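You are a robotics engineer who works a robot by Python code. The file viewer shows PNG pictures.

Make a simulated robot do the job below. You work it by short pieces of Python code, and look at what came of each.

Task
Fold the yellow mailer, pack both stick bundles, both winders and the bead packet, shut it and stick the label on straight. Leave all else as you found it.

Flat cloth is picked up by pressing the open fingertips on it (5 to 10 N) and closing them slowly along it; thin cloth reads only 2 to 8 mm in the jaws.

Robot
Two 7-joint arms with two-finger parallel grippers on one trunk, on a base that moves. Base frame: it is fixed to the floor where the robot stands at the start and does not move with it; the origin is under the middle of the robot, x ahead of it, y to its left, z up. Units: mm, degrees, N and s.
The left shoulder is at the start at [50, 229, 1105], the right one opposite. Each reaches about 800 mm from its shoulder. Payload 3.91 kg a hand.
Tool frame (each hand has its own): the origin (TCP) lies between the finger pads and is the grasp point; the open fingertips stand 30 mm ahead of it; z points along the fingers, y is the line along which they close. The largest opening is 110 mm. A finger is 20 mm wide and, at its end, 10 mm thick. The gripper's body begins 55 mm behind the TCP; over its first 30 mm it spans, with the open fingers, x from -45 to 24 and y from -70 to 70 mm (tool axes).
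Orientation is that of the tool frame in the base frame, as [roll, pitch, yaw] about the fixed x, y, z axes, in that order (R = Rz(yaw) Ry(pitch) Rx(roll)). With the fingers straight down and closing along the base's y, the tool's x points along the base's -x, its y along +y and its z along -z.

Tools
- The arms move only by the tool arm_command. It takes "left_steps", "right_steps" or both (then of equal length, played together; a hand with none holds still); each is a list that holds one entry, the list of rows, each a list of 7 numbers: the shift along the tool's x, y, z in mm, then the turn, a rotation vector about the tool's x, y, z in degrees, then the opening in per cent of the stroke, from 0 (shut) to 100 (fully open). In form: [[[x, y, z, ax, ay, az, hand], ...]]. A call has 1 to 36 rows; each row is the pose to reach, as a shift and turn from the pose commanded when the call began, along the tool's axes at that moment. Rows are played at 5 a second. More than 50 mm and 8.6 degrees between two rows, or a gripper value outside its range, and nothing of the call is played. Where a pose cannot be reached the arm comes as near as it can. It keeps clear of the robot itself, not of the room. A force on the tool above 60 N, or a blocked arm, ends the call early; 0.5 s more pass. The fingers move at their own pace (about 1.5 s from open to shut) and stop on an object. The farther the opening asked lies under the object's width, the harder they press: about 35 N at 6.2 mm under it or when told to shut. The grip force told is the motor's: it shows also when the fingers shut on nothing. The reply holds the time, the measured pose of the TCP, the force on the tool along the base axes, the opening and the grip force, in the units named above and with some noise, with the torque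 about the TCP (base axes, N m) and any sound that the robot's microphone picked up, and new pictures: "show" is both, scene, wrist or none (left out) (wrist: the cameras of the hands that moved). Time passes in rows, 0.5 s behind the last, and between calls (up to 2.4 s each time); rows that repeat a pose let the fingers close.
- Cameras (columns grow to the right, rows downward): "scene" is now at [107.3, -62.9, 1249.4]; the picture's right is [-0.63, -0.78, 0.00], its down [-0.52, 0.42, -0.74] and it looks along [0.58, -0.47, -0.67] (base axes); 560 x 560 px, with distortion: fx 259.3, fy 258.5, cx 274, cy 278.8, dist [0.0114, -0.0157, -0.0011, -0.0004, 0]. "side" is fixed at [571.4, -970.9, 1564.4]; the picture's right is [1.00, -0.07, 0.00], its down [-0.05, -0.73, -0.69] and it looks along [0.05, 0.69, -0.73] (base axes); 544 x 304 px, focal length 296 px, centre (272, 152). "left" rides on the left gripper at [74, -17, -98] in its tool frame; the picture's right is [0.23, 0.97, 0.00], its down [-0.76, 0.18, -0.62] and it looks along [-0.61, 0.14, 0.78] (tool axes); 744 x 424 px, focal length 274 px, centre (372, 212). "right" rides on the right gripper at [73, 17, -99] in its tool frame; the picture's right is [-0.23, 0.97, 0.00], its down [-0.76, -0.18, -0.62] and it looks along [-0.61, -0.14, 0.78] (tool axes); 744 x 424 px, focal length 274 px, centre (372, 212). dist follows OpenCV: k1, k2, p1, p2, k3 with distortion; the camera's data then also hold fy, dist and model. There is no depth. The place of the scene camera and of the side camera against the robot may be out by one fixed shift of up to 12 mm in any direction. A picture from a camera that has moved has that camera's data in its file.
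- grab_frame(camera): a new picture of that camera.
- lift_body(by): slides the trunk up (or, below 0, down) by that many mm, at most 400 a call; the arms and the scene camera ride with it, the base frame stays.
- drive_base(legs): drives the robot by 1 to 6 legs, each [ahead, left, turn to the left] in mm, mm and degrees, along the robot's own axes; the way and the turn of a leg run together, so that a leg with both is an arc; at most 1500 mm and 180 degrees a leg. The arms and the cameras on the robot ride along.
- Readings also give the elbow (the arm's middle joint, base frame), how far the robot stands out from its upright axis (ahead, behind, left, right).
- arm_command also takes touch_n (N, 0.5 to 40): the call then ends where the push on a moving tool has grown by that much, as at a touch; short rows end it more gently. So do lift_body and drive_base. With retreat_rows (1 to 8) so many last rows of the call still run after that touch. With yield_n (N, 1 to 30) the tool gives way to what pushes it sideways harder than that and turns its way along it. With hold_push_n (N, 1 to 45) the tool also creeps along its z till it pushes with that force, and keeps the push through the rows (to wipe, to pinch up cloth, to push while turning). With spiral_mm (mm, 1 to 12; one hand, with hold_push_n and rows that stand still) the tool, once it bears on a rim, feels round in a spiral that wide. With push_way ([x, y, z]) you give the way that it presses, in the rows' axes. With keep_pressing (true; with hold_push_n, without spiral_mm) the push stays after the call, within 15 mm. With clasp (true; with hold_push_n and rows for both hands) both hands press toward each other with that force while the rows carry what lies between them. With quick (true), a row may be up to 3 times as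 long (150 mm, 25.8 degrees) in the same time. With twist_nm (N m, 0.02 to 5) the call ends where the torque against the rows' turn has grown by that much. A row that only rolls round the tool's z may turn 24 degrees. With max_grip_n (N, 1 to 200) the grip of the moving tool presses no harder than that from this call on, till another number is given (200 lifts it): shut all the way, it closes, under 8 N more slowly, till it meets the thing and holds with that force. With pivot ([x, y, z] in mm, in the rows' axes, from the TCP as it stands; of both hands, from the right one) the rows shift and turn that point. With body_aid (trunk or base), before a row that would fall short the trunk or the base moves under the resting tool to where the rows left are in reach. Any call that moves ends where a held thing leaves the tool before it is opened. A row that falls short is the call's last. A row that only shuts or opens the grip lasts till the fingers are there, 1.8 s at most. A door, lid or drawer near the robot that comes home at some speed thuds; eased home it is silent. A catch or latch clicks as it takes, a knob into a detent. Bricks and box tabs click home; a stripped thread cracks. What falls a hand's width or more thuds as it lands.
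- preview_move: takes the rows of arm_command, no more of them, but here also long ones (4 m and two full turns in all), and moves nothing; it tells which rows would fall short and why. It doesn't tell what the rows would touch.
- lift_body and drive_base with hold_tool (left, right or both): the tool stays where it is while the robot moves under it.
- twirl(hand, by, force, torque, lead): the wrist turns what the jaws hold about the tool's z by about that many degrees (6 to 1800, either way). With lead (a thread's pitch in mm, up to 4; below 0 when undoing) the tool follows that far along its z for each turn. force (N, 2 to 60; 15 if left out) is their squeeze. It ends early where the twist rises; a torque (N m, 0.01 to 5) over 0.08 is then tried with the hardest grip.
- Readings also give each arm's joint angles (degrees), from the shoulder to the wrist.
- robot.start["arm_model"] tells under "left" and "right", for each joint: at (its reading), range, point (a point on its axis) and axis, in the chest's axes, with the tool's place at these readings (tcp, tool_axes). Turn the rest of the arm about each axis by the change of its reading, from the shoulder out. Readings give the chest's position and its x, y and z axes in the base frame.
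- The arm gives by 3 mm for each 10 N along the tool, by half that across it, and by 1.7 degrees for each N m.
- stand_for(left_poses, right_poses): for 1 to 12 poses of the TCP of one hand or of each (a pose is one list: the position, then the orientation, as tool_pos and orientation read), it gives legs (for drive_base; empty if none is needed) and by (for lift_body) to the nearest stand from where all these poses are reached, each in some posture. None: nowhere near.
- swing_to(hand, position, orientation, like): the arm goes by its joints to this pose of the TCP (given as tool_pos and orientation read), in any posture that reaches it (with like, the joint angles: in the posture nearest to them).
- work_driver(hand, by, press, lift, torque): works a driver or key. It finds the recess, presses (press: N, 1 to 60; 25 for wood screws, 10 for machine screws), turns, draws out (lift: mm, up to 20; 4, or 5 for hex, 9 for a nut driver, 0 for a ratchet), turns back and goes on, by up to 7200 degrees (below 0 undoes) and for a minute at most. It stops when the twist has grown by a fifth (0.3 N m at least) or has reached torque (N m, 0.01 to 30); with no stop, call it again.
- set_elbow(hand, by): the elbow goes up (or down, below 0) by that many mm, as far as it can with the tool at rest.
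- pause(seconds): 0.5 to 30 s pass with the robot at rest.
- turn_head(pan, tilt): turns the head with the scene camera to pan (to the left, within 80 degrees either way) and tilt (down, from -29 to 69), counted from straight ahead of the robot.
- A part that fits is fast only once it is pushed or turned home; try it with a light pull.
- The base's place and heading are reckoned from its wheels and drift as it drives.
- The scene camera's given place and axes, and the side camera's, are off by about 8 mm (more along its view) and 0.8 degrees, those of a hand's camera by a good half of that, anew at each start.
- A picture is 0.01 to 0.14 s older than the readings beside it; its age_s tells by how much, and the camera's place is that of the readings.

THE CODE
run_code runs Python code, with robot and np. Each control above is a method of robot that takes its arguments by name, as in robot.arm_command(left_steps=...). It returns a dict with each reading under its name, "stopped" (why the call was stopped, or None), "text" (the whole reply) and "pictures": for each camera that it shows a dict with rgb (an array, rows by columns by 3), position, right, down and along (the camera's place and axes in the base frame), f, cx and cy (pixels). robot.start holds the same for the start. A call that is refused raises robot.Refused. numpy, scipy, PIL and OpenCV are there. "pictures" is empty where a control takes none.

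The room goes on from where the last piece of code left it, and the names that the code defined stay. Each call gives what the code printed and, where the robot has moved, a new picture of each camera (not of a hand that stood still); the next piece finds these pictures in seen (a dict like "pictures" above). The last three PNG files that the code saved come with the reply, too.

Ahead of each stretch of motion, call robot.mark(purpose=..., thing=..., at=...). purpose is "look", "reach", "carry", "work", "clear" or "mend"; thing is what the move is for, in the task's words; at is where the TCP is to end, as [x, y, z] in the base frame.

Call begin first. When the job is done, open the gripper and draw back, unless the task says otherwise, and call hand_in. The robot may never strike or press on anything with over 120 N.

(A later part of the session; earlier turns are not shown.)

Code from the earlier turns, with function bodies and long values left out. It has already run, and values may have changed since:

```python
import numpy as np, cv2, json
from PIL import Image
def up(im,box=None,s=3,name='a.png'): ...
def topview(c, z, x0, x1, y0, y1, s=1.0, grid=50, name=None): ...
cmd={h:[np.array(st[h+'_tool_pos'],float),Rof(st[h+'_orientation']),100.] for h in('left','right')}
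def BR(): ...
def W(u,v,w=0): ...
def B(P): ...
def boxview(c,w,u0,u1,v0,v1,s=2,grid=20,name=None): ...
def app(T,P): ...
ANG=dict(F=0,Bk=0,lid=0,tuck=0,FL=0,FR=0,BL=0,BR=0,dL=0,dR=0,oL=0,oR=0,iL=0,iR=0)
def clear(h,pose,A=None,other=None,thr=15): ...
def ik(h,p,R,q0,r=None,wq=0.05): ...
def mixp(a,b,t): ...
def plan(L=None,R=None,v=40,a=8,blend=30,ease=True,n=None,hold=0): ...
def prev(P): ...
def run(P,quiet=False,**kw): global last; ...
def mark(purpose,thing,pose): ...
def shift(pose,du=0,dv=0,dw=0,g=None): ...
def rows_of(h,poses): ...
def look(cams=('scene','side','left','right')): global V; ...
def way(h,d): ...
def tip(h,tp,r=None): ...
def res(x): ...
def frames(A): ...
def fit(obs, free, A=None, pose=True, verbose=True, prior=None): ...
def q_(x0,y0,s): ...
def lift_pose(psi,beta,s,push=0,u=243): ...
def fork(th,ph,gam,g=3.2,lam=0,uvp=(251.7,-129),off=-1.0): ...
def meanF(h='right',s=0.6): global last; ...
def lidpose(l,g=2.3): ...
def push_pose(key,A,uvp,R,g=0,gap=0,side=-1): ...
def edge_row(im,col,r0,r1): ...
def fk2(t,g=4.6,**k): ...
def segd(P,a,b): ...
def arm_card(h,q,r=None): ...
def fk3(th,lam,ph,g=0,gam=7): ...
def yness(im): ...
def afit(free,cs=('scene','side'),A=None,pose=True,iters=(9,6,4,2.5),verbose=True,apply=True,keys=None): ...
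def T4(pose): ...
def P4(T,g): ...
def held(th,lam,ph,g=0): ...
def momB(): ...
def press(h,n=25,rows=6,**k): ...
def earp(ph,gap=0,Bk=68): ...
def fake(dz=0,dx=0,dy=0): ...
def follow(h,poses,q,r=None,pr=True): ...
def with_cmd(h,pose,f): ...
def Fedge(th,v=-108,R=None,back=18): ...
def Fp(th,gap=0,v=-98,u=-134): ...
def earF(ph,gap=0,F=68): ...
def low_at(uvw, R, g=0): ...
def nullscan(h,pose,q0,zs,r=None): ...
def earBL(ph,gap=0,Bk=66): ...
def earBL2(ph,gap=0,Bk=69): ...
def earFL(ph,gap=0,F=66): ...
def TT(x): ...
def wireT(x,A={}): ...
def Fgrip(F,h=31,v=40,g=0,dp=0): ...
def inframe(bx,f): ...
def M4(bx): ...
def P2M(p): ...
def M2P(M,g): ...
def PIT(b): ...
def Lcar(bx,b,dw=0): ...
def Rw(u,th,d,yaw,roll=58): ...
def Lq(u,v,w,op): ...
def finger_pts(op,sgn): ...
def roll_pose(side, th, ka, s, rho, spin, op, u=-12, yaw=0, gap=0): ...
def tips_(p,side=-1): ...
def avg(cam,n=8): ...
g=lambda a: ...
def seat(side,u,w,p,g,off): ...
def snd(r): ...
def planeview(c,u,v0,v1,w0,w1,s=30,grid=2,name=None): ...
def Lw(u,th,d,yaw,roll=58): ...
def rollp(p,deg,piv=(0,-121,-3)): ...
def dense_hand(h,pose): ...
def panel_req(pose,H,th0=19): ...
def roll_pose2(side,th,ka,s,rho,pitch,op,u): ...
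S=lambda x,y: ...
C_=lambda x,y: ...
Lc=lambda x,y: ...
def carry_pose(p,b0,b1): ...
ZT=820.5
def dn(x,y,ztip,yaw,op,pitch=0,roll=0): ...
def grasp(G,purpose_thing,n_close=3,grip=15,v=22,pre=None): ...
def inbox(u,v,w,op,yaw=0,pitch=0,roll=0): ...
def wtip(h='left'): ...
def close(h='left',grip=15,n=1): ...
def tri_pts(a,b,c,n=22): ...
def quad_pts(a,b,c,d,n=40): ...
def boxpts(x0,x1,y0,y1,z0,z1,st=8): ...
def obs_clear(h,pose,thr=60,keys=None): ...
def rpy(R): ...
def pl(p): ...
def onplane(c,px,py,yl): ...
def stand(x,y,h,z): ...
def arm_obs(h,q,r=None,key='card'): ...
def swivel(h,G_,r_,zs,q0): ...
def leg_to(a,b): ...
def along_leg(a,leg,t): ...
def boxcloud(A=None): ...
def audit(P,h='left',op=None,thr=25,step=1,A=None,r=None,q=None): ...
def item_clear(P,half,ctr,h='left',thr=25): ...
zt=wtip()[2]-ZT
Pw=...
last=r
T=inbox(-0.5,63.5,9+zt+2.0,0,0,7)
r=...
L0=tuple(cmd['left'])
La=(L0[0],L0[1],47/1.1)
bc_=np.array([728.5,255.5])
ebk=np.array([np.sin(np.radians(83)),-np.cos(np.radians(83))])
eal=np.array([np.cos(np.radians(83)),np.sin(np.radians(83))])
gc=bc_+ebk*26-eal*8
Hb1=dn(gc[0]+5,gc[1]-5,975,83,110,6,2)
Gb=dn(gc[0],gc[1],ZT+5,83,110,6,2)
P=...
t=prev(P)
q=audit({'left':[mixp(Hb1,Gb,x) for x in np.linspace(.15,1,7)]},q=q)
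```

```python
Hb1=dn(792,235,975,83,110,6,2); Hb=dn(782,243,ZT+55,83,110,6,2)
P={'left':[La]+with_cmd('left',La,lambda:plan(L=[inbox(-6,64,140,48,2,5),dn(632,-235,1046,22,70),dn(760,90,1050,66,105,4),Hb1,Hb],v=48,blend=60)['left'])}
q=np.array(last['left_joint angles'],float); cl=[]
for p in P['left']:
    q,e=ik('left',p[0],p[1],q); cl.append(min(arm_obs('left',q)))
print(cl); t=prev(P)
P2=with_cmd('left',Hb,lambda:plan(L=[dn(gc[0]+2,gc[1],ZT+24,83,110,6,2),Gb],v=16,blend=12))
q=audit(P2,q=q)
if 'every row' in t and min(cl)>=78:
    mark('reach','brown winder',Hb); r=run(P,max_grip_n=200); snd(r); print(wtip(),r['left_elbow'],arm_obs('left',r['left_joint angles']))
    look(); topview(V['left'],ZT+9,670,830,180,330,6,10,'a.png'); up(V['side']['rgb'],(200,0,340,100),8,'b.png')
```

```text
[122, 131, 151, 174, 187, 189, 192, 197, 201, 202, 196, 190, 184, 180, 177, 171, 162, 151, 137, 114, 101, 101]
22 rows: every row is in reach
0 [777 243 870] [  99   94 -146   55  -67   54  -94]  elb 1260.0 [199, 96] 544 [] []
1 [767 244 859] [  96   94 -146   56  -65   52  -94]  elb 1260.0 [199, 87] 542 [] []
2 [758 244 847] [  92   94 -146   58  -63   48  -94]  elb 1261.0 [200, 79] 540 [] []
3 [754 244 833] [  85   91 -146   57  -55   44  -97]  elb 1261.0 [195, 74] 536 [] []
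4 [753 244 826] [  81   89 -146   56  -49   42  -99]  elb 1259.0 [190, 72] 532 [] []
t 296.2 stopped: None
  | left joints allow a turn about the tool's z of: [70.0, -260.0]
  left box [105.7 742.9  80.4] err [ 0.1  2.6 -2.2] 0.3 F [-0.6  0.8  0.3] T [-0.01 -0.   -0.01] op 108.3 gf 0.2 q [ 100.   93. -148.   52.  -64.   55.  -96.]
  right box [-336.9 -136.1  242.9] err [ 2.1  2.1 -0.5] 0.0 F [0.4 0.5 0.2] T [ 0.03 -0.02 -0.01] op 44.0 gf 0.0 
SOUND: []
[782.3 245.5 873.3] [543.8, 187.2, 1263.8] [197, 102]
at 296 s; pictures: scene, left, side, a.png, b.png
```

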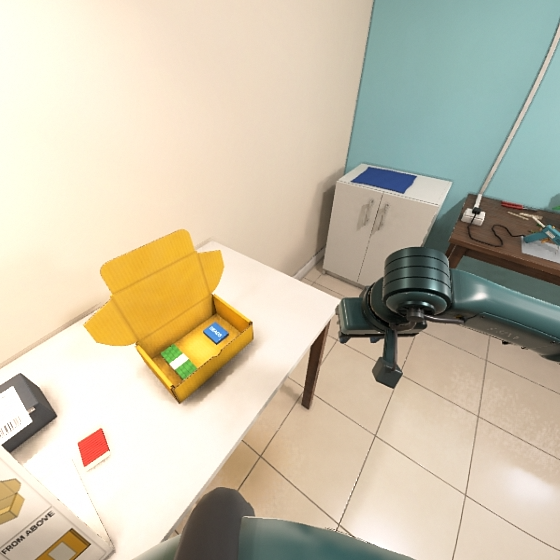

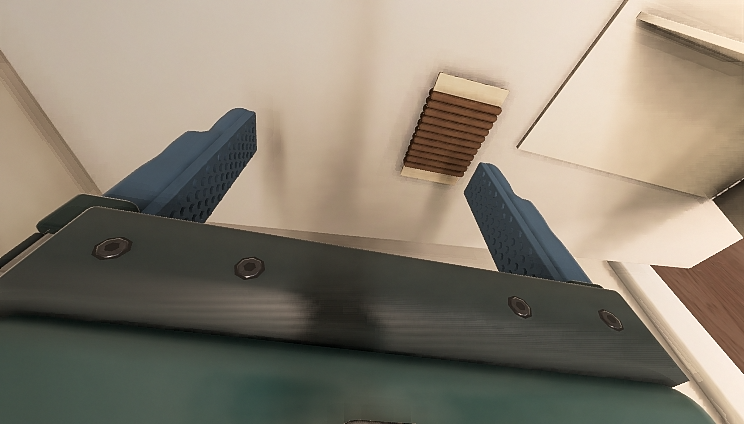

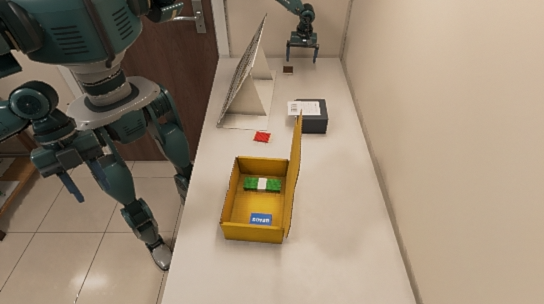

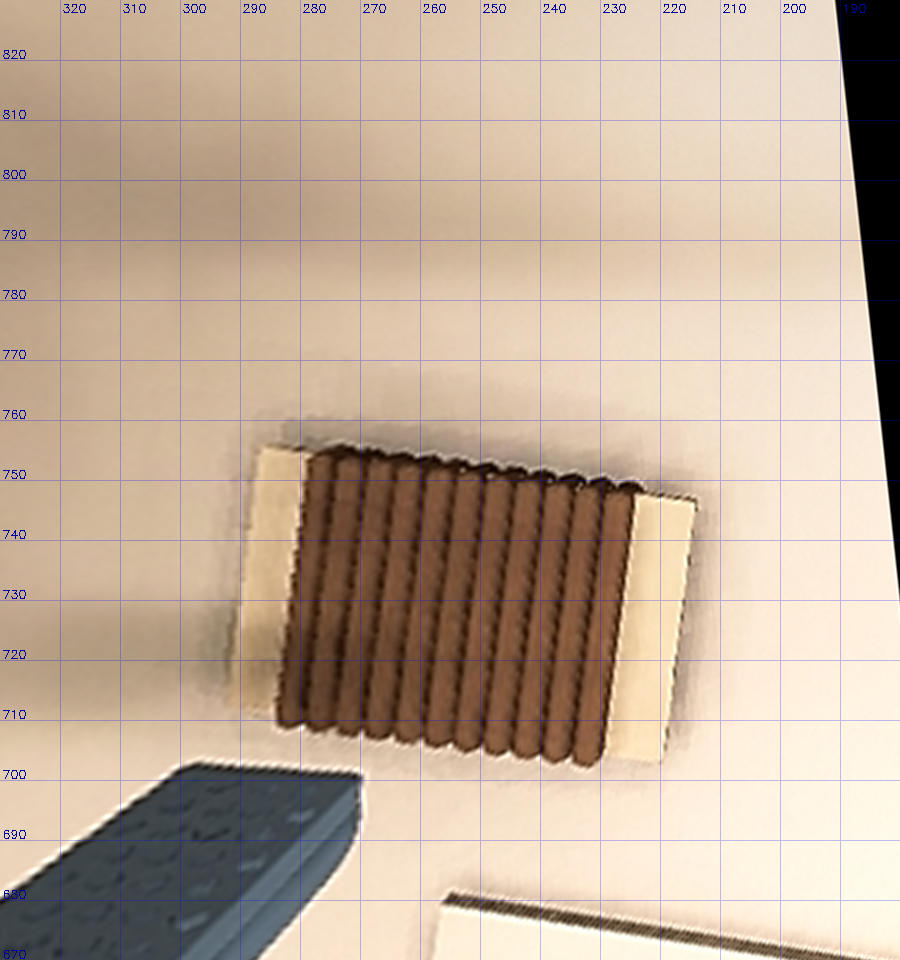

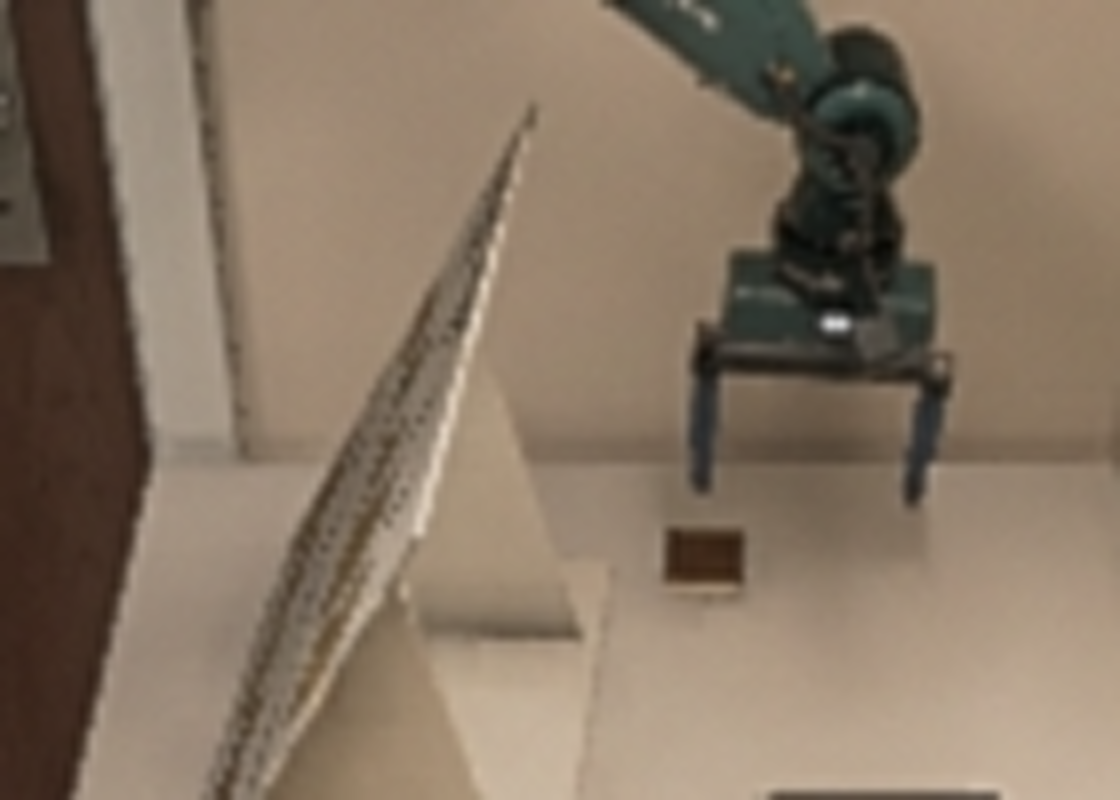

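```python
Gb=dn(753,244,ZT+6,83.3,110,6,1.6)
P2=plan(L=[dn(754,244,ZT+26,83.3,110,6,1.6),Gb],v=14,blend=10); t=prev(P2)
if 'every row' in t:
    mark('reach','brown winder',Gb); r=run(P2); print(wtip(),r['left_elbow'],arm_obs('left',r['left_joint angles']))
    look(('left','side')); up(V['side']['rgb'],(200,0,340,100),8,'b.png'); up(V['left']['rgb'],None,1.5,'a.png')
    if abs(r['left_wrist_force'][2])<4 and wtip()[2]<ZT+5.2:
        r=close(); print(wtip())
```

```text
7 rows: every row is in reach
t 298.1 stopped: None
  | left joints allow a turn about the tool's z of: [70.0, -270.0]
  left box [ 78.  737.5  30.5] err [ 1.4  0.6 -3.1] 0.2 F [-0.8  0.1  0.5] T [ 0.06  0.01 -0.01] op 108.3 gf 0.1 q [  81.   88. -148.   55.  -47.   41. -100.]
  right box [-336.9 -136.2  243. ] err [ 2.1  2.  -0.4] 0.0 F [ 0.2 -0.6 -0.1] T [ 0.01  0.01 -0.02] op 44.0 gf 0.2 
[754.4 244.3 823.4] [557.9, 174.2, 1259.4] [189, 72]
t 301.7 stopped: None
  | left_mean force: [-0.2, 0.17, -0.01]
  | right_mean force: [-0.01, -0.09, 0.09]
  | left joints allow a turn about the tool's z of: [70.0, -270.0]
  left box [ 77.6 737.9  30.7] err [ 0.9  1.  -2.9] 0.2 F [0.2 0.  0.5] T [ 0.01 -0.02  0.  ] op 46.5 gf 13.3 q [  81.   88. -148.   55.  -47.   41. -100.]
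  right box [-336.9 -136.2  243. ] err [ 2.1  2.  -0.4] 0.0 F [ 0.7 -0.9  0.5] T [ 0.   -0.01 -0.02] op 44.0 gf 0.1 
SOUND: []
[754.  244.7 823.6]
at 302 s; pictures: scene, left, side, b.png, a.png
```

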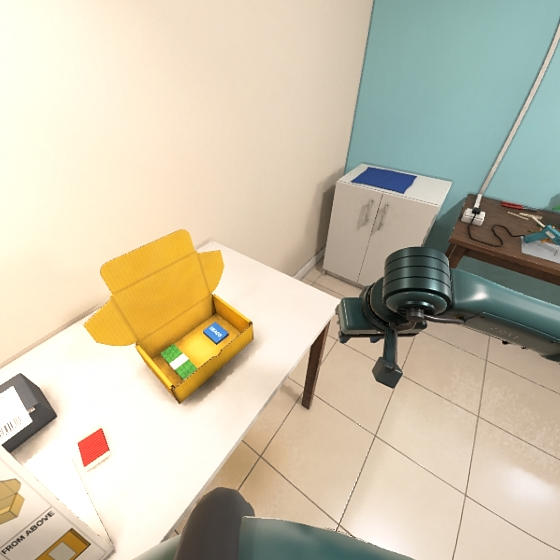

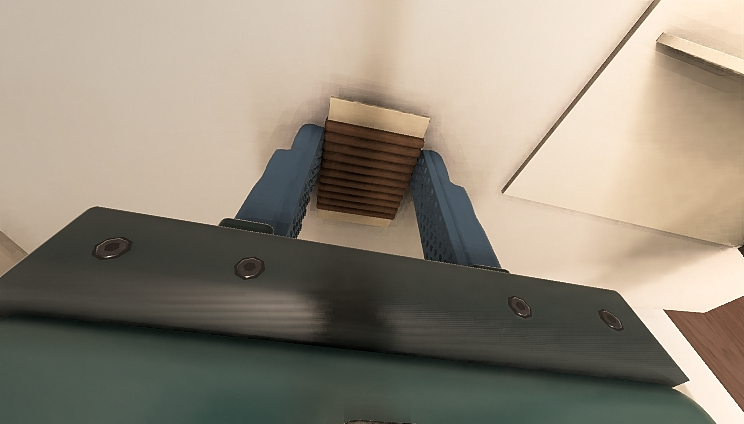

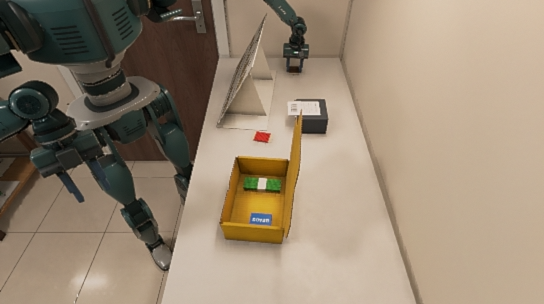

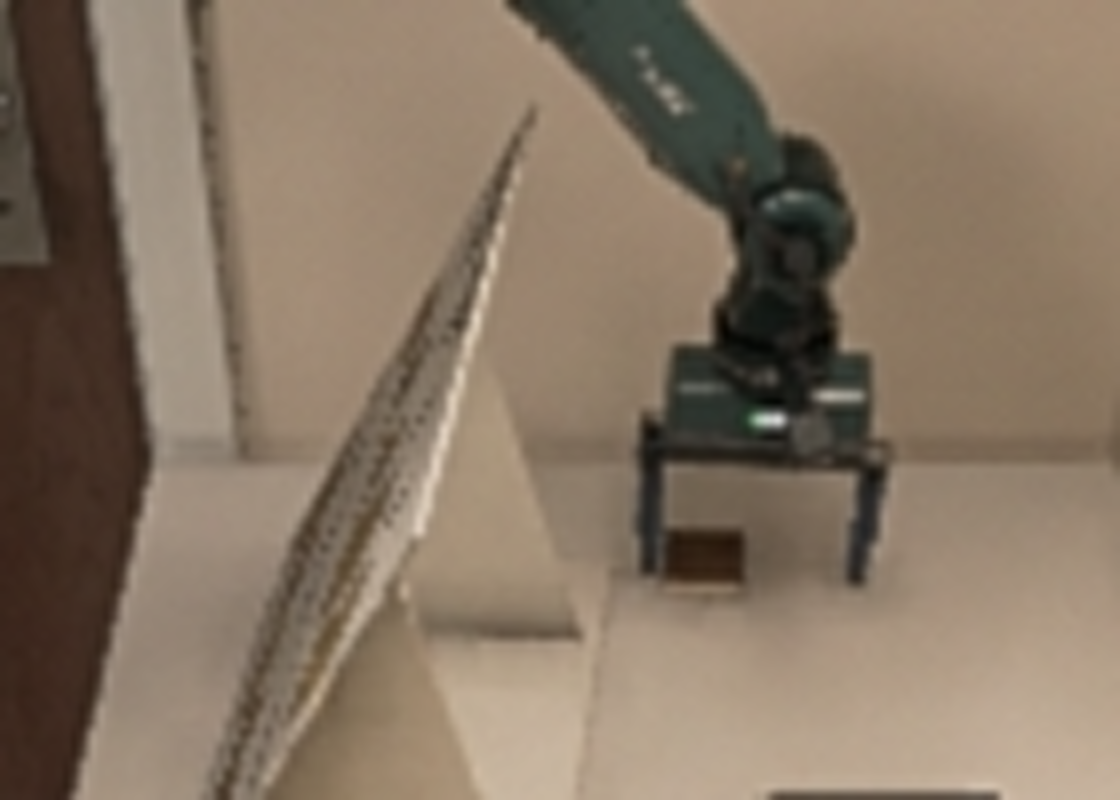

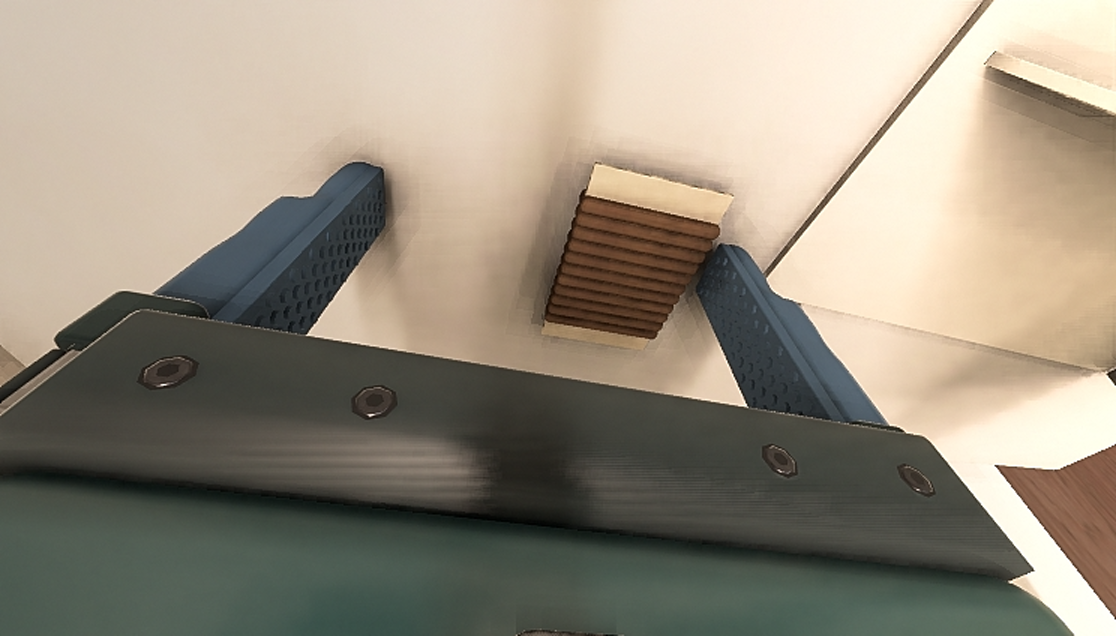

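```python
look(('scene','side'))
a=boxview(V['scene'],14,-90,90,-125,125,4,10,'a.png')
T=inbox(-28,-3.5,3+2.5,0,90,6,1.6)
Pw=plan(L=[dn(775,238,900,83,0,6,1.6),dn(775,205,1010,83,0,6,1.6),dn(745,70,1055,82,0,6,1.6),dn(600,-245,1050,81,0,6,1.6),inbox(-32,5,150,0,90,6,1.6),inbox(-28,-3.5,70,0,90,6,1.6),T],v=48,blend=60)
q=audit(Pw,op=47,step=2); item_clear(Pw,(37,23,5),(-7,0,30))
t=prev(Pw)
```

```text
0 [758 243 845] [  84   93 -140   58  -61   47  -94]  elb 1264.0 [201, 79] 538 [] []
2 [774 229 927] [  86  103 -116   66  -83   66  -87]  elb 1274.0 [227, 124] 547 [] []
4 [ 770  187 1009] [ 87 107 -98  78 -93  82 -78]  elb 1280.0 [244, 172] 532 [] []
6 [ 751  102 1044] [ 89 105 -92  92 -94  91 -63]  elb 1280.0 [238, 190] 470 [] []
8 [ 719   14 1054] [ 89 100 -91 104 -93  94 -47]  elb 1279.0 [225, 195] 402 [] []
10 [ 680  -72 1053] [ 89  91 -91 112 -92  95 -30]  elb 1279.0 [208, 194] 338 [] []
12 [ 640 -158 1051] [ 89  77 -91 114 -91  95 -15]  elb 1277.0 [197, 194] 270 [] []
14 [ 603 -244 1046] [ 88  61 -91 110 -90  94  -2]  elb 1274.0 [193, 190] 214 [] []
16 [ 574 -331 1020] [ 86  44 -92  99 -92  92   3]  elb 1261.0 [181, 176] 168 [] []
18 [ 549 -416  990] [ 83  28 -93  82 -93  89   3]  elb 1244.0 [164, 162] 152 [] []
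20 [ 535 -471  923] [ 77  14 -95  62 -96  83  -2]  elb 1210.0 [140, 140] 128 [] []
22 [ 536 -475  842] [ 70   8 -97  49 -99  76  -8]  elb 1169.0 [121, 121] 119 [] []
23 [ 536 -475  828] [ 68   7 -97  46 -99  74  -9]  elb 1162.0 [120, 120] 118 [] ['f-1/base 4', 'body/F 13']
item clearance [93, 111, 132, 149, 138, 128, 121, 113, 102, 90, 78, 66, 55, 44, 63, 78, 83, 88, 90, 66, 32, 28, 11, -3]
24 rows: every row is in reach
at 302 s; pictures: scene, side, a.png
```

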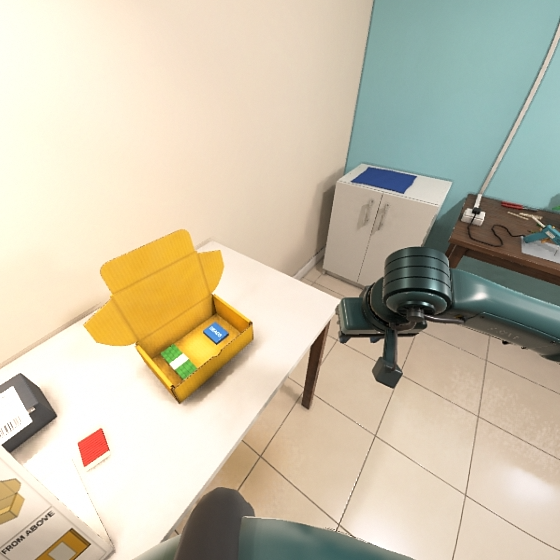

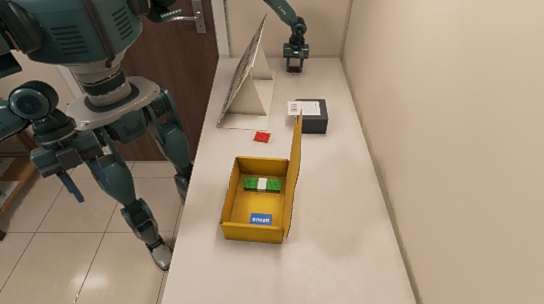

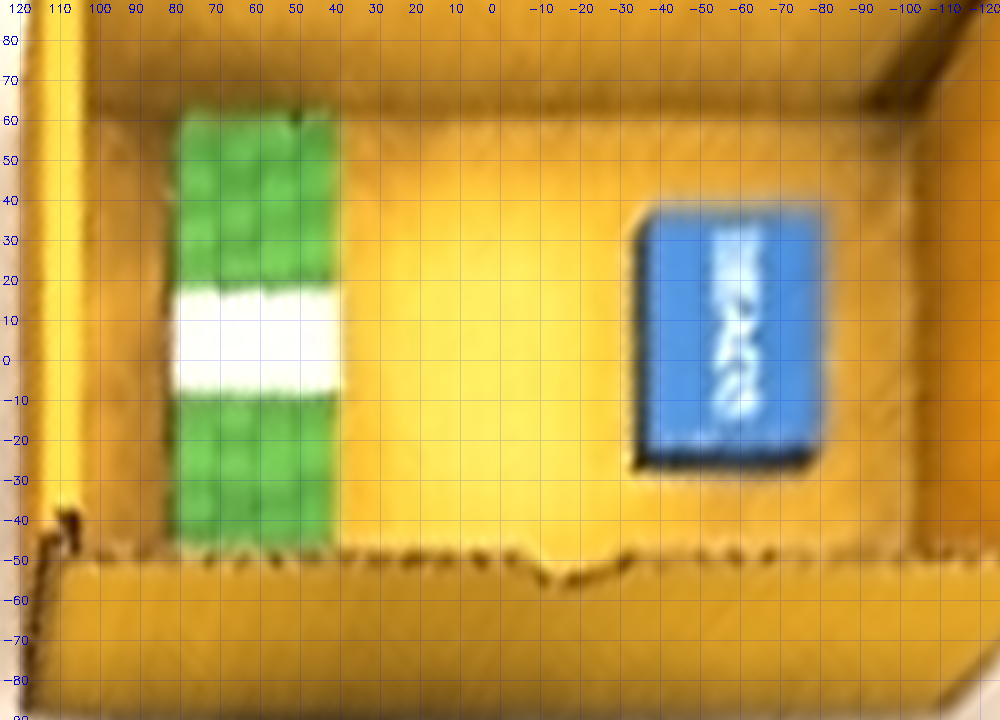

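```python
Th=inbox(-28,-3.5,36,0,90,6,1.6)
Pw=plan(L=[dn(775,238,900,83,0,6,1.6),dn(775,205,1010,83,0,6,1.6),dn(745,70,1055,82,0,6,1.6),dn(600,-245,1050,81,0,6,1.6),inbox(-30,3,150,0,90,6,1.6),Th],v=48,blend=60)
t=prev(Pw)
if 'every row' in t:
    mark('carry','brown winder',T); r=run(Pw); snd(r); print(tip('left',(0,0,30)),r['left_elbow'],arm_obs('left',r['left_joint angles']))
    look(('left',)); w_=tip('left',(0,0,30))[2]
    Image.fromarray(np.vstack([boxview(V['left'],w_+3,-90,30,-90,90,5,10),boxview(V['left'],12,-90,30,-90,90,5,10)])).save('a.png')
```

```text
23 rows: every row is in reach
t 306.7 stopped: None
  | left joints allow a turn about the tool's z of: [160.0, -180.0]
  left box [-26.7  -7.   65.6] err [ 0.4 -0.4 -0.2] 0.1 F [ 0.2  0.7 -0.5] T [ 0.   -0.01 -0.01] op 46.2 gf 13.7 q [  70.   10.  -93.   52. -101.   79.   -7.]
  right box [-336.8 -136.3  243. ] err [ 2.2  2.  -0.4] 0.0 F [ 0.2 -0.6  0.1] T [-0.01  0.03 -0.03] op 44.0 gf 0.1 
SOUND: []
[-27.6  -3.9  35.8] [528.3, -212.6, 1171.8] [117, 117]
at 307 s; pictures: scene, left, side, a.png
```

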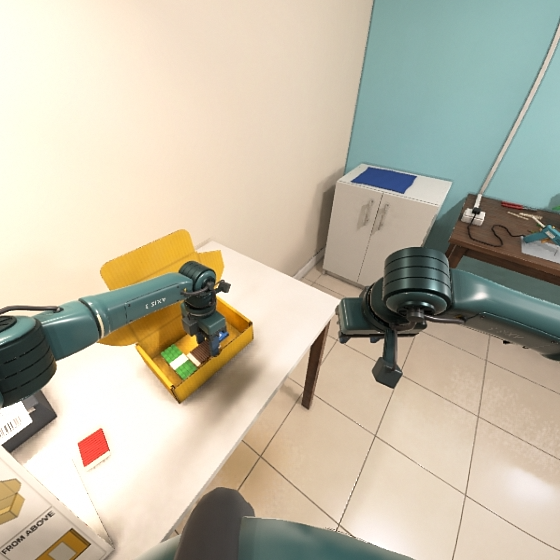

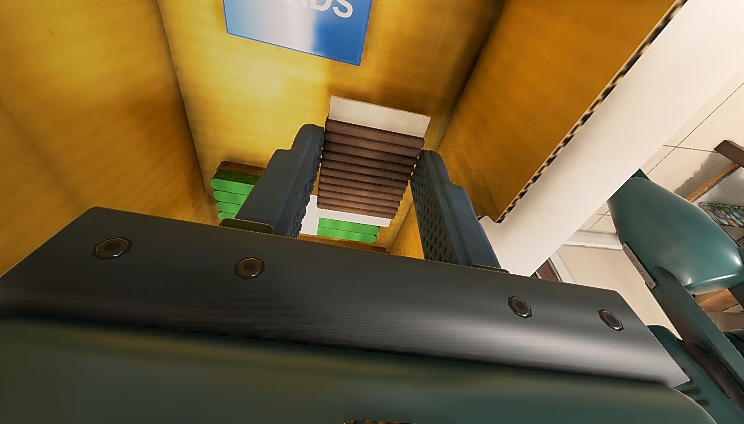

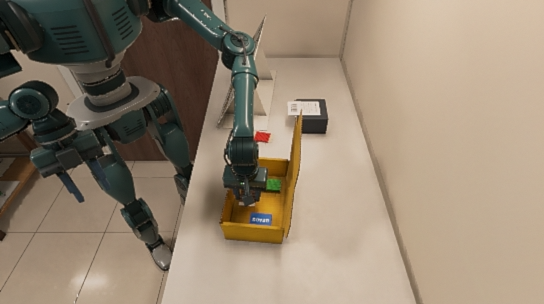

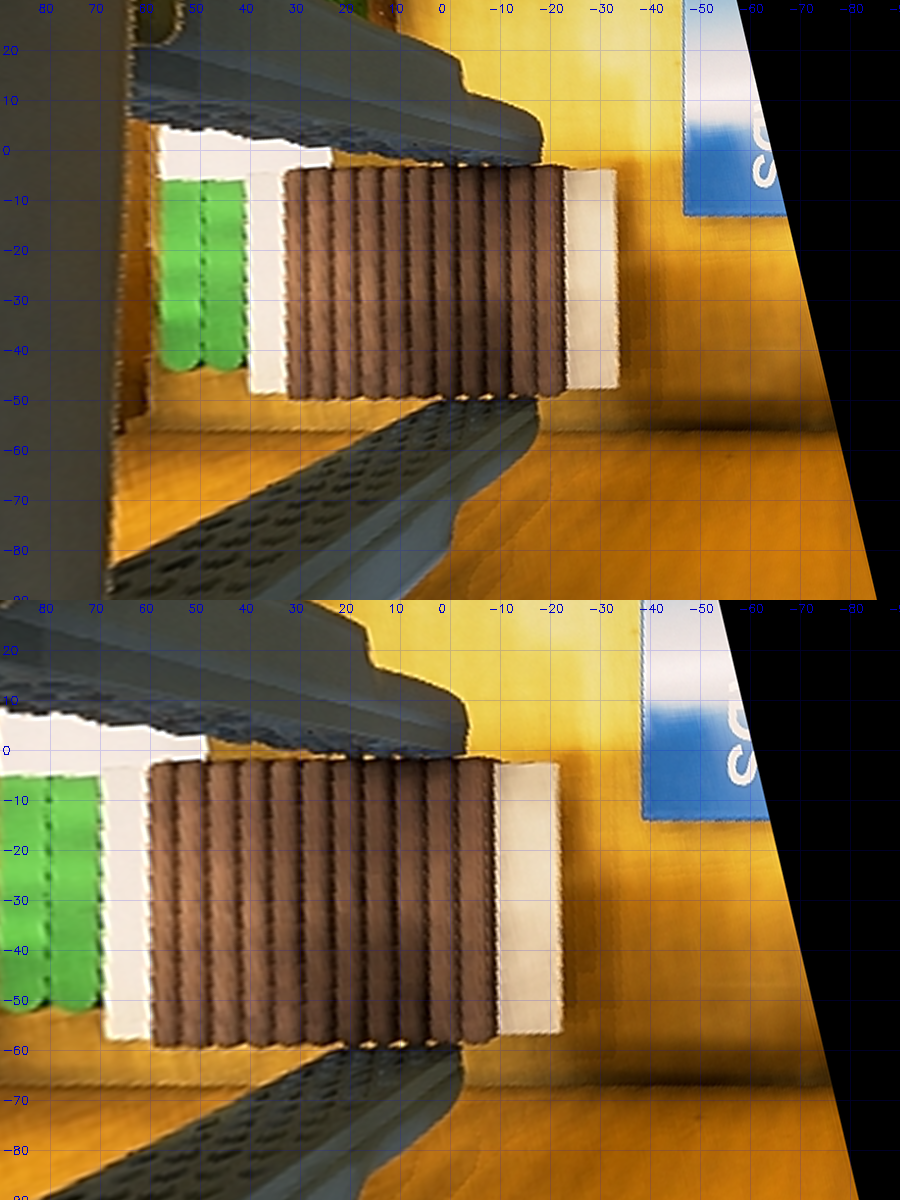

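```python
T=inbox(-30,-3.5,4.0,0,90,6,1.6)
P=plan(L=[T],v=14); t=prev(P)
if 'every row' in t:
    r=run(P); snd(r); print(tip('left',(0,0,30)),r['left_elbow'],arm_obs('left',r['left_joint angles']))
```

```text
4 rows: every row is in reach
t 307.8 stopped: None
  | left joints allow a turn about the tool's z of: [160.0, -180.0]
  left box [-28.9  -8.   37.7] err [ 0.3 -1.4  3.9] 0.6 F [0.7 0.1 8.3] T [ 0.29 -0.02  0.  ] op 46.4 gf 13.8 q [  67.    7.  -94.   46. -102.   76.   -9.]
  right box [-337.3 -136.1  243.1] err [ 1.7  2.2 -0.3] 0.0 F [ 0.5 -0.4 -0.2] T [-0.02  0.02  0.  ] op 44.0 gf 0.1 
SOUND: []
[-29.6  -4.6   7.9] [516.1, -223.3, 1157.7] [118, 118]
at 308 s; pictures: scene, left, side
```

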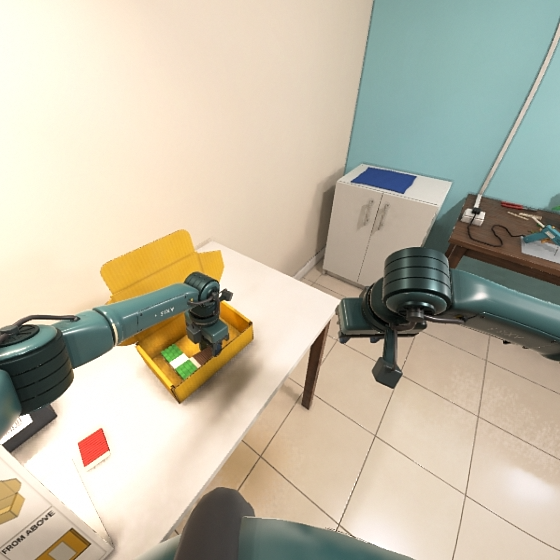

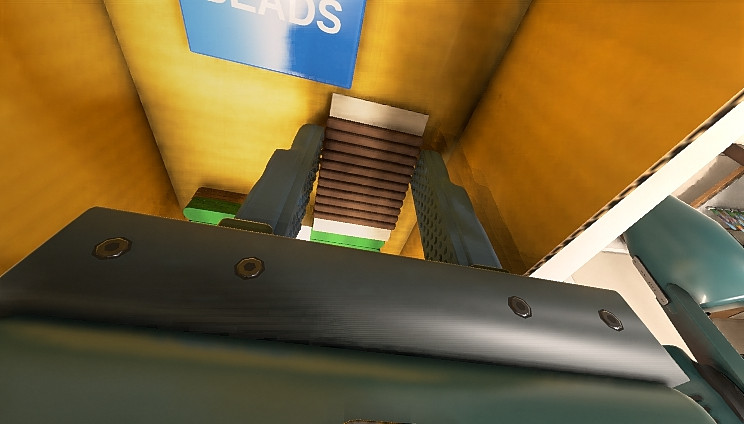

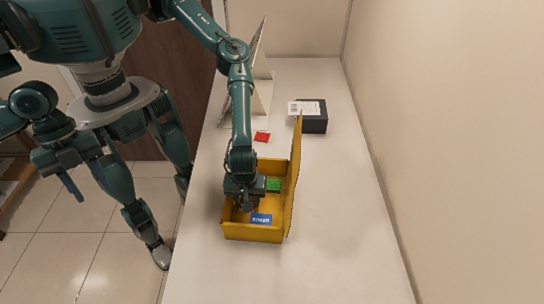

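```python
def flap_pinch(side,lam,de,b=52,a_tip=98,eps=4,cam=1,op=0,back=0,A=None):
    # fingers along the flap's crease, pointing to the lid's hinge; cam=1: camera away from the crease
    k='dL' if side>0 else 'dR'; T=frames({**ANG,**(A or {}),'lid':lam,k:de})[k]
    ce,se=np.cos(np.radians(eps)),np.sin(np.radians(eps))
    z=np.array([-ce,-side*se,0]); x=cam*np.array([-se,side*ce,0]); y=np.cross(z,x)
    Rf=np.c_[x,y,z]; tipf=np.array([151.5+a_tip,side*(106.3+b),-1.4])-z*back
    R=BR()@T[:3,:3]@Rf
    return (W(*app(T,tipf)[0])-R@[0,0,30],R,op/1.1)
def best_q(h,pose,r_,seeds):
    out=[]
    for s in seeds:
        q,e=ik(h,pose[0],pose[1],s,r_,0.02); out.append((e,q))
    return min(out,key=lambda x:round(x[0]))[1]
seqF=[(0,0),(0,45),(2,92),(20,93),(40,93),(56,93)]
for st in((110,-310,-3,1235),(91,-402,-9,1235)):
  r_=stand(*st); print('STAND',st)
  for cam in(1,-1):
    for h,side in(('left',1),('right',-1)):
        q0=[85,30,-105,90,-90,80,-120] if h=='left' else [60,50,-60,110,-110,95,-100]
        p0=flap_pinch(side,0,0,cam=cam); q=best_q(h,p0,r_,[q0[:6]+[j] for j in(-160,-80,0,80,160)])
        s=[]
        for lam,de in seqF:
            p=flap_pinch(side,lam,de,cam=cam); q,e=ik(h,p[0],p[1],q,r_); s.append('%s%s'%(q.round().astype(int),' E%.0f'%e if e>1 else ''))
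        print(' cam',cam,h,*s)
for cam in(1,-1):
    for lam,de in seqF:
        p=flap_pinch(1,lam,de,cam=cam); print(cam,lam,de,B(p[0]).round(),[c for c in clear('left',(p[0],p[1],3),{'lid':lam,'dL':de,'dR':de},flap_pinch(-1,lam,de,cam=cam),15) if not(c[0] in 'fg' and 'dL' in c)])
```

```text
STAND (110, -310, -3, 1235)
 cam 1 left [  91   -3 -100   37  -75   87  123] [ 111   -5 -137   59  -38   66  171] [ 116   -1 -146   72   -4   44  171] E109 [ 114   -1 -127   91   96  -51   86] [ 108   -2 -129  108   54  -61  124] [  99   -8 -136  110   32  -77  143]
 cam 1 right [  65   37  -47   69 -113  110  117] [  56   39  -39   85 -116  114  170] [  30    8    7  102 -163  114  171] E94 [  19    2   13  120 -163  114  171] E65 [   0   -3   15  133 -163   93  171] E46 [ -16  -22   18  133 -163   59  151] E28
 cam -1 left [ 91  -3 -99  37 -76  88 -57] [  94    4 -102   59  -76   82    2] [  98    0 -106   64  -76   79   58] [ 100    7 -110   91  -99   68   85] [  95    6 -116  108 -133   73  113] [  88    2 -125  110 -157   84  129]
 cam -1 right [  66   38  -50   69 -111  108  -62] [  58   41  -42   85 -113  112   -9] [  55   38  -42   94 -118  114   46] [  42   47  -40  117 -129  102   56] [  26   56  -44  133 -156   85   67] [ 103   40 -146  133 -163   77  132] E30
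STAND (91, -402, -9, 1235)
 cam 1 left [  94   22 -104   57  -73   84  124] [ 114   18 -137   75  -49   63  171] [ 114   17 -146   71  -18   56  171] E106 [ 116   30 -146   98  -18   18  171] E116 [ 119   11 -146  122   42  -52  137] [ 102   11 -146  124   19  -78  148]
 cam 1 right [  70   16  -50   57 -119  108  121] [  62   17  -42   73 -125  114  171] E7 [  42   -4   -4   85 -163  114  171] E106 [  26   -7    0  109 -163  114  171] E94 [   2   -8    0  124 -163   86  171] E79 [ -19  -22    0  124 -163   47  150] E60
 cam -1 left [  94   22 -102   57  -75   85  -56] [  98   27 -106   75  -76   80    0] [ 101   23 -111   82  -77   76   57] [ 102   31 -113  106 -104   67   83] [  93   33 -117  122 -142   74  108] [  99   16 -142  124 -163   80  142]
 cam -1 right [  71   17  -53   57 -116  107  -58] [  63   18  -46   74 -122  113   -5] [  62   16  -49   81 -125  114   50] [  52   24  -52  106 -138  107   60] [  42   31  -61  122 -163   95   69] [  98   16 -141  124 -163   80  141]
1 0 0 [ 98. 160. 202.] []
1 0 45 [ 59. 146. 206.] []
1 2 92 [ 38. 106. 206.] ['body/tuck 11']
1 20 93 [ -0. 105. 185.] ['body/tuck 10']
1 40 93 [-33. 105. 150.] ['body/tuck 10']
1 56 93 [-49. 105. 115.] ['body/tuck 10']
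-1 0 0 [ 98. 160. 202.] ['cam/tuck -2']
-1 0 45 [ 59. 146. 206.] ['cam/tuck 2']
-1 2 92 [ 38. 106. 206.] ['cam/tuck 3']
-1 20 93 [ -0. 105. 185.] ['cam/tuck 3']
-1 40 93 [-33. 105. 150.] ['cam/tuck 3']
-1 56 93 [-49. 105. 115.] ['cam/tuck 3']
at 308 s; pictures: none, as the robot has not moved
```

```python
look()
Image.fromarray(np.vstack([boxview(V['left'],20,-70,80,-70,100,4,10),boxview(V['left'],10,-70,80,-70,100,4,10)])).save('a.png')
up(V['scene']['rgb'],(140,300,260,400),9,'b.png'); up(V['left']['rgb'],(150,60,500,280),3,'c.png')
```

```text
at 308 s; pictures: a.png, b.png, c.png
```

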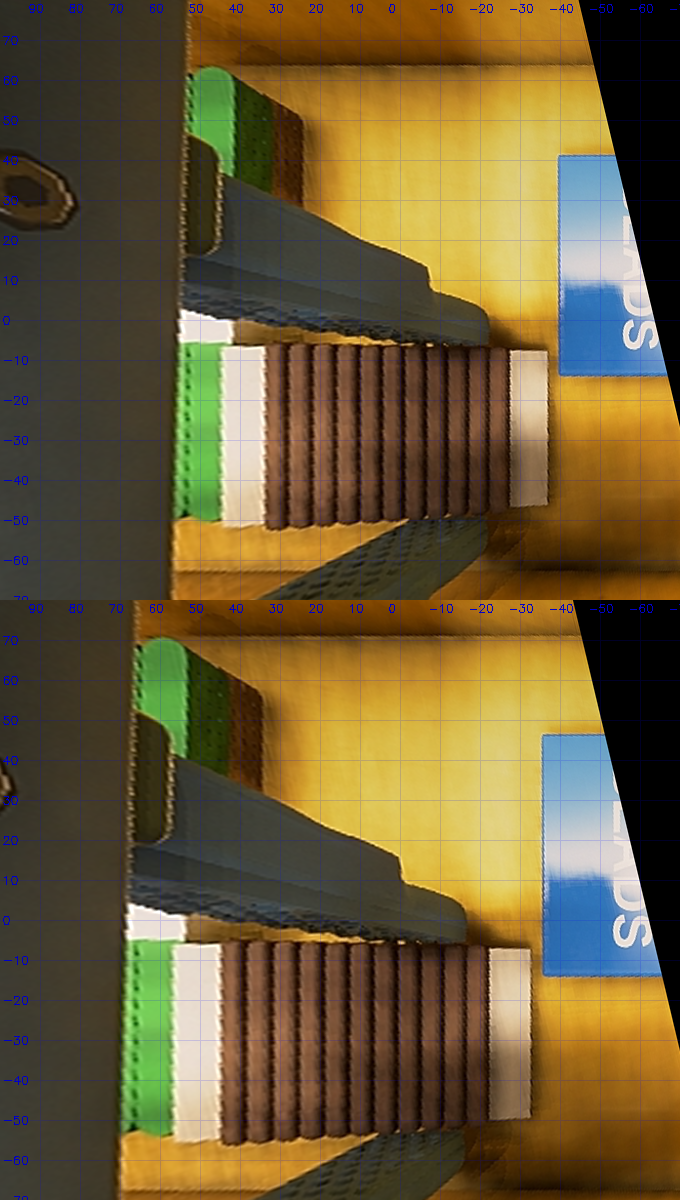

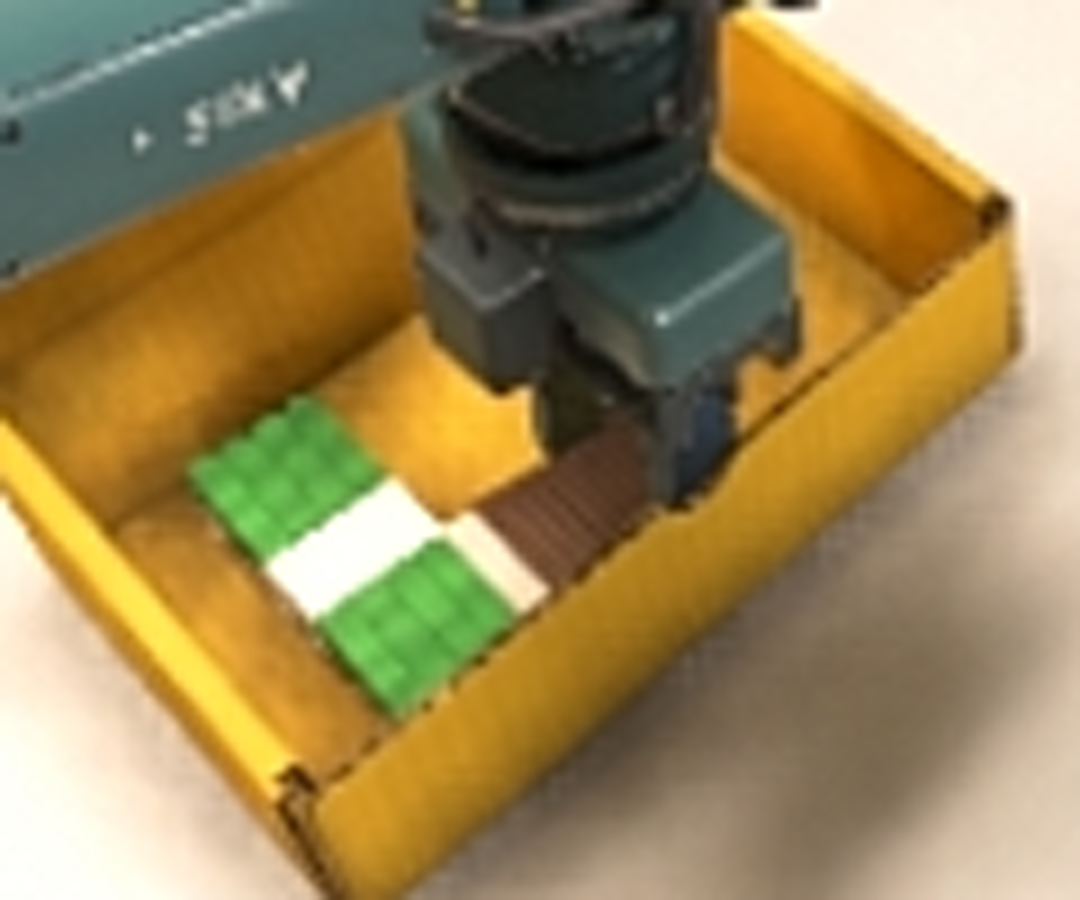

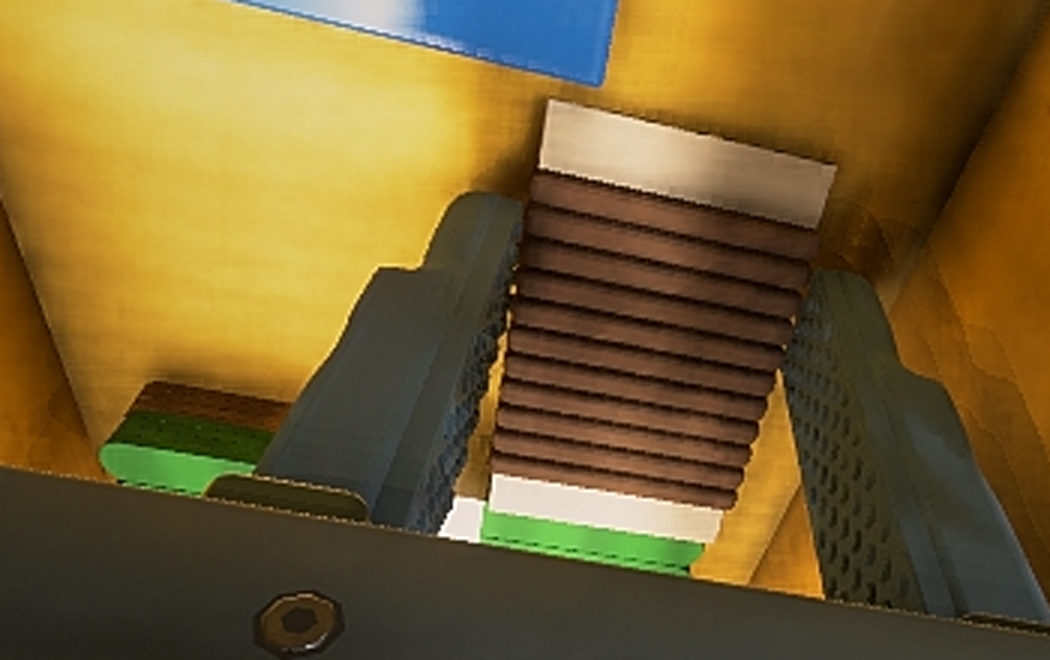

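```python
c0=tuple(cmd['left']); T1=shift(c0,0,-3,4); T2=shift(c0,0,-6.8,3)
mark('mend','brown winder',T2); r=run({'left':[T1,T2]}); print(tip('left',(0,0,30)))
look(('left',)); up(V['left']['rgb'],(150,60,500,280),3,'c.png')
r=run({'left':[(T2[0],T2[1],54/1.1)]},max_grip_n=200); snd(r)
look(); up(V['scene']['rgb'],(140,300,260,400),9,'b.png'); up(V['left']['rgb'],(150,60,500,280),3,'a.png')
```

```text
t 308.5 stopped: None
  | left joints allow a turn about the tool's z of: [160.0, -180.0]
  left box [-29.9 -12.3  38.6] err [-0.8  1.1  1.8] 0.1 F [-0.4  0.5  2.6] T [ 0.04  0.04 -0.04] op 46.2 gf 12.9 q [  67.    6.  -94.   44. -102.   76.  -10.]
  right box [-337.2 -136.2  243.1] err [ 1.8  2.1 -0.3] 0.0 F [ 0.8 -0.1  0.7] T [-0.    0.01  0.02] op 44.0 gf 0.0 
[-30.8  -9.2   8.8]
t 309.1 stopped: None
  | left_mean force: [0.44, 0.24, 1.48]
  | right_mean force: [0.05, 0.06, -0.04]
  | left joints allow a turn about the tool's z of: [160.0, -180.0]
  left box [-30.3 -13.1  35.9] err [-1.2  0.3 -0.9] 0.1 F [-0.3  0.6 -0.1] T [0.01 0.   0.01] op 54.4 gf 0.0 q [  67.    5.  -94.   44. -102.   76.  -10.]
  right box [-336.9 -136.3  243. ] err [ 2.1  1.9 -0.4] 0.0 F [-0.1 -0.2 -0.2] T [ 0.04  0.04 -0.01] op 44.0 gf 0.1 
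SOUND: []
at 309 s; pictures: scene, left, side, c.png, b.png, a.png
```

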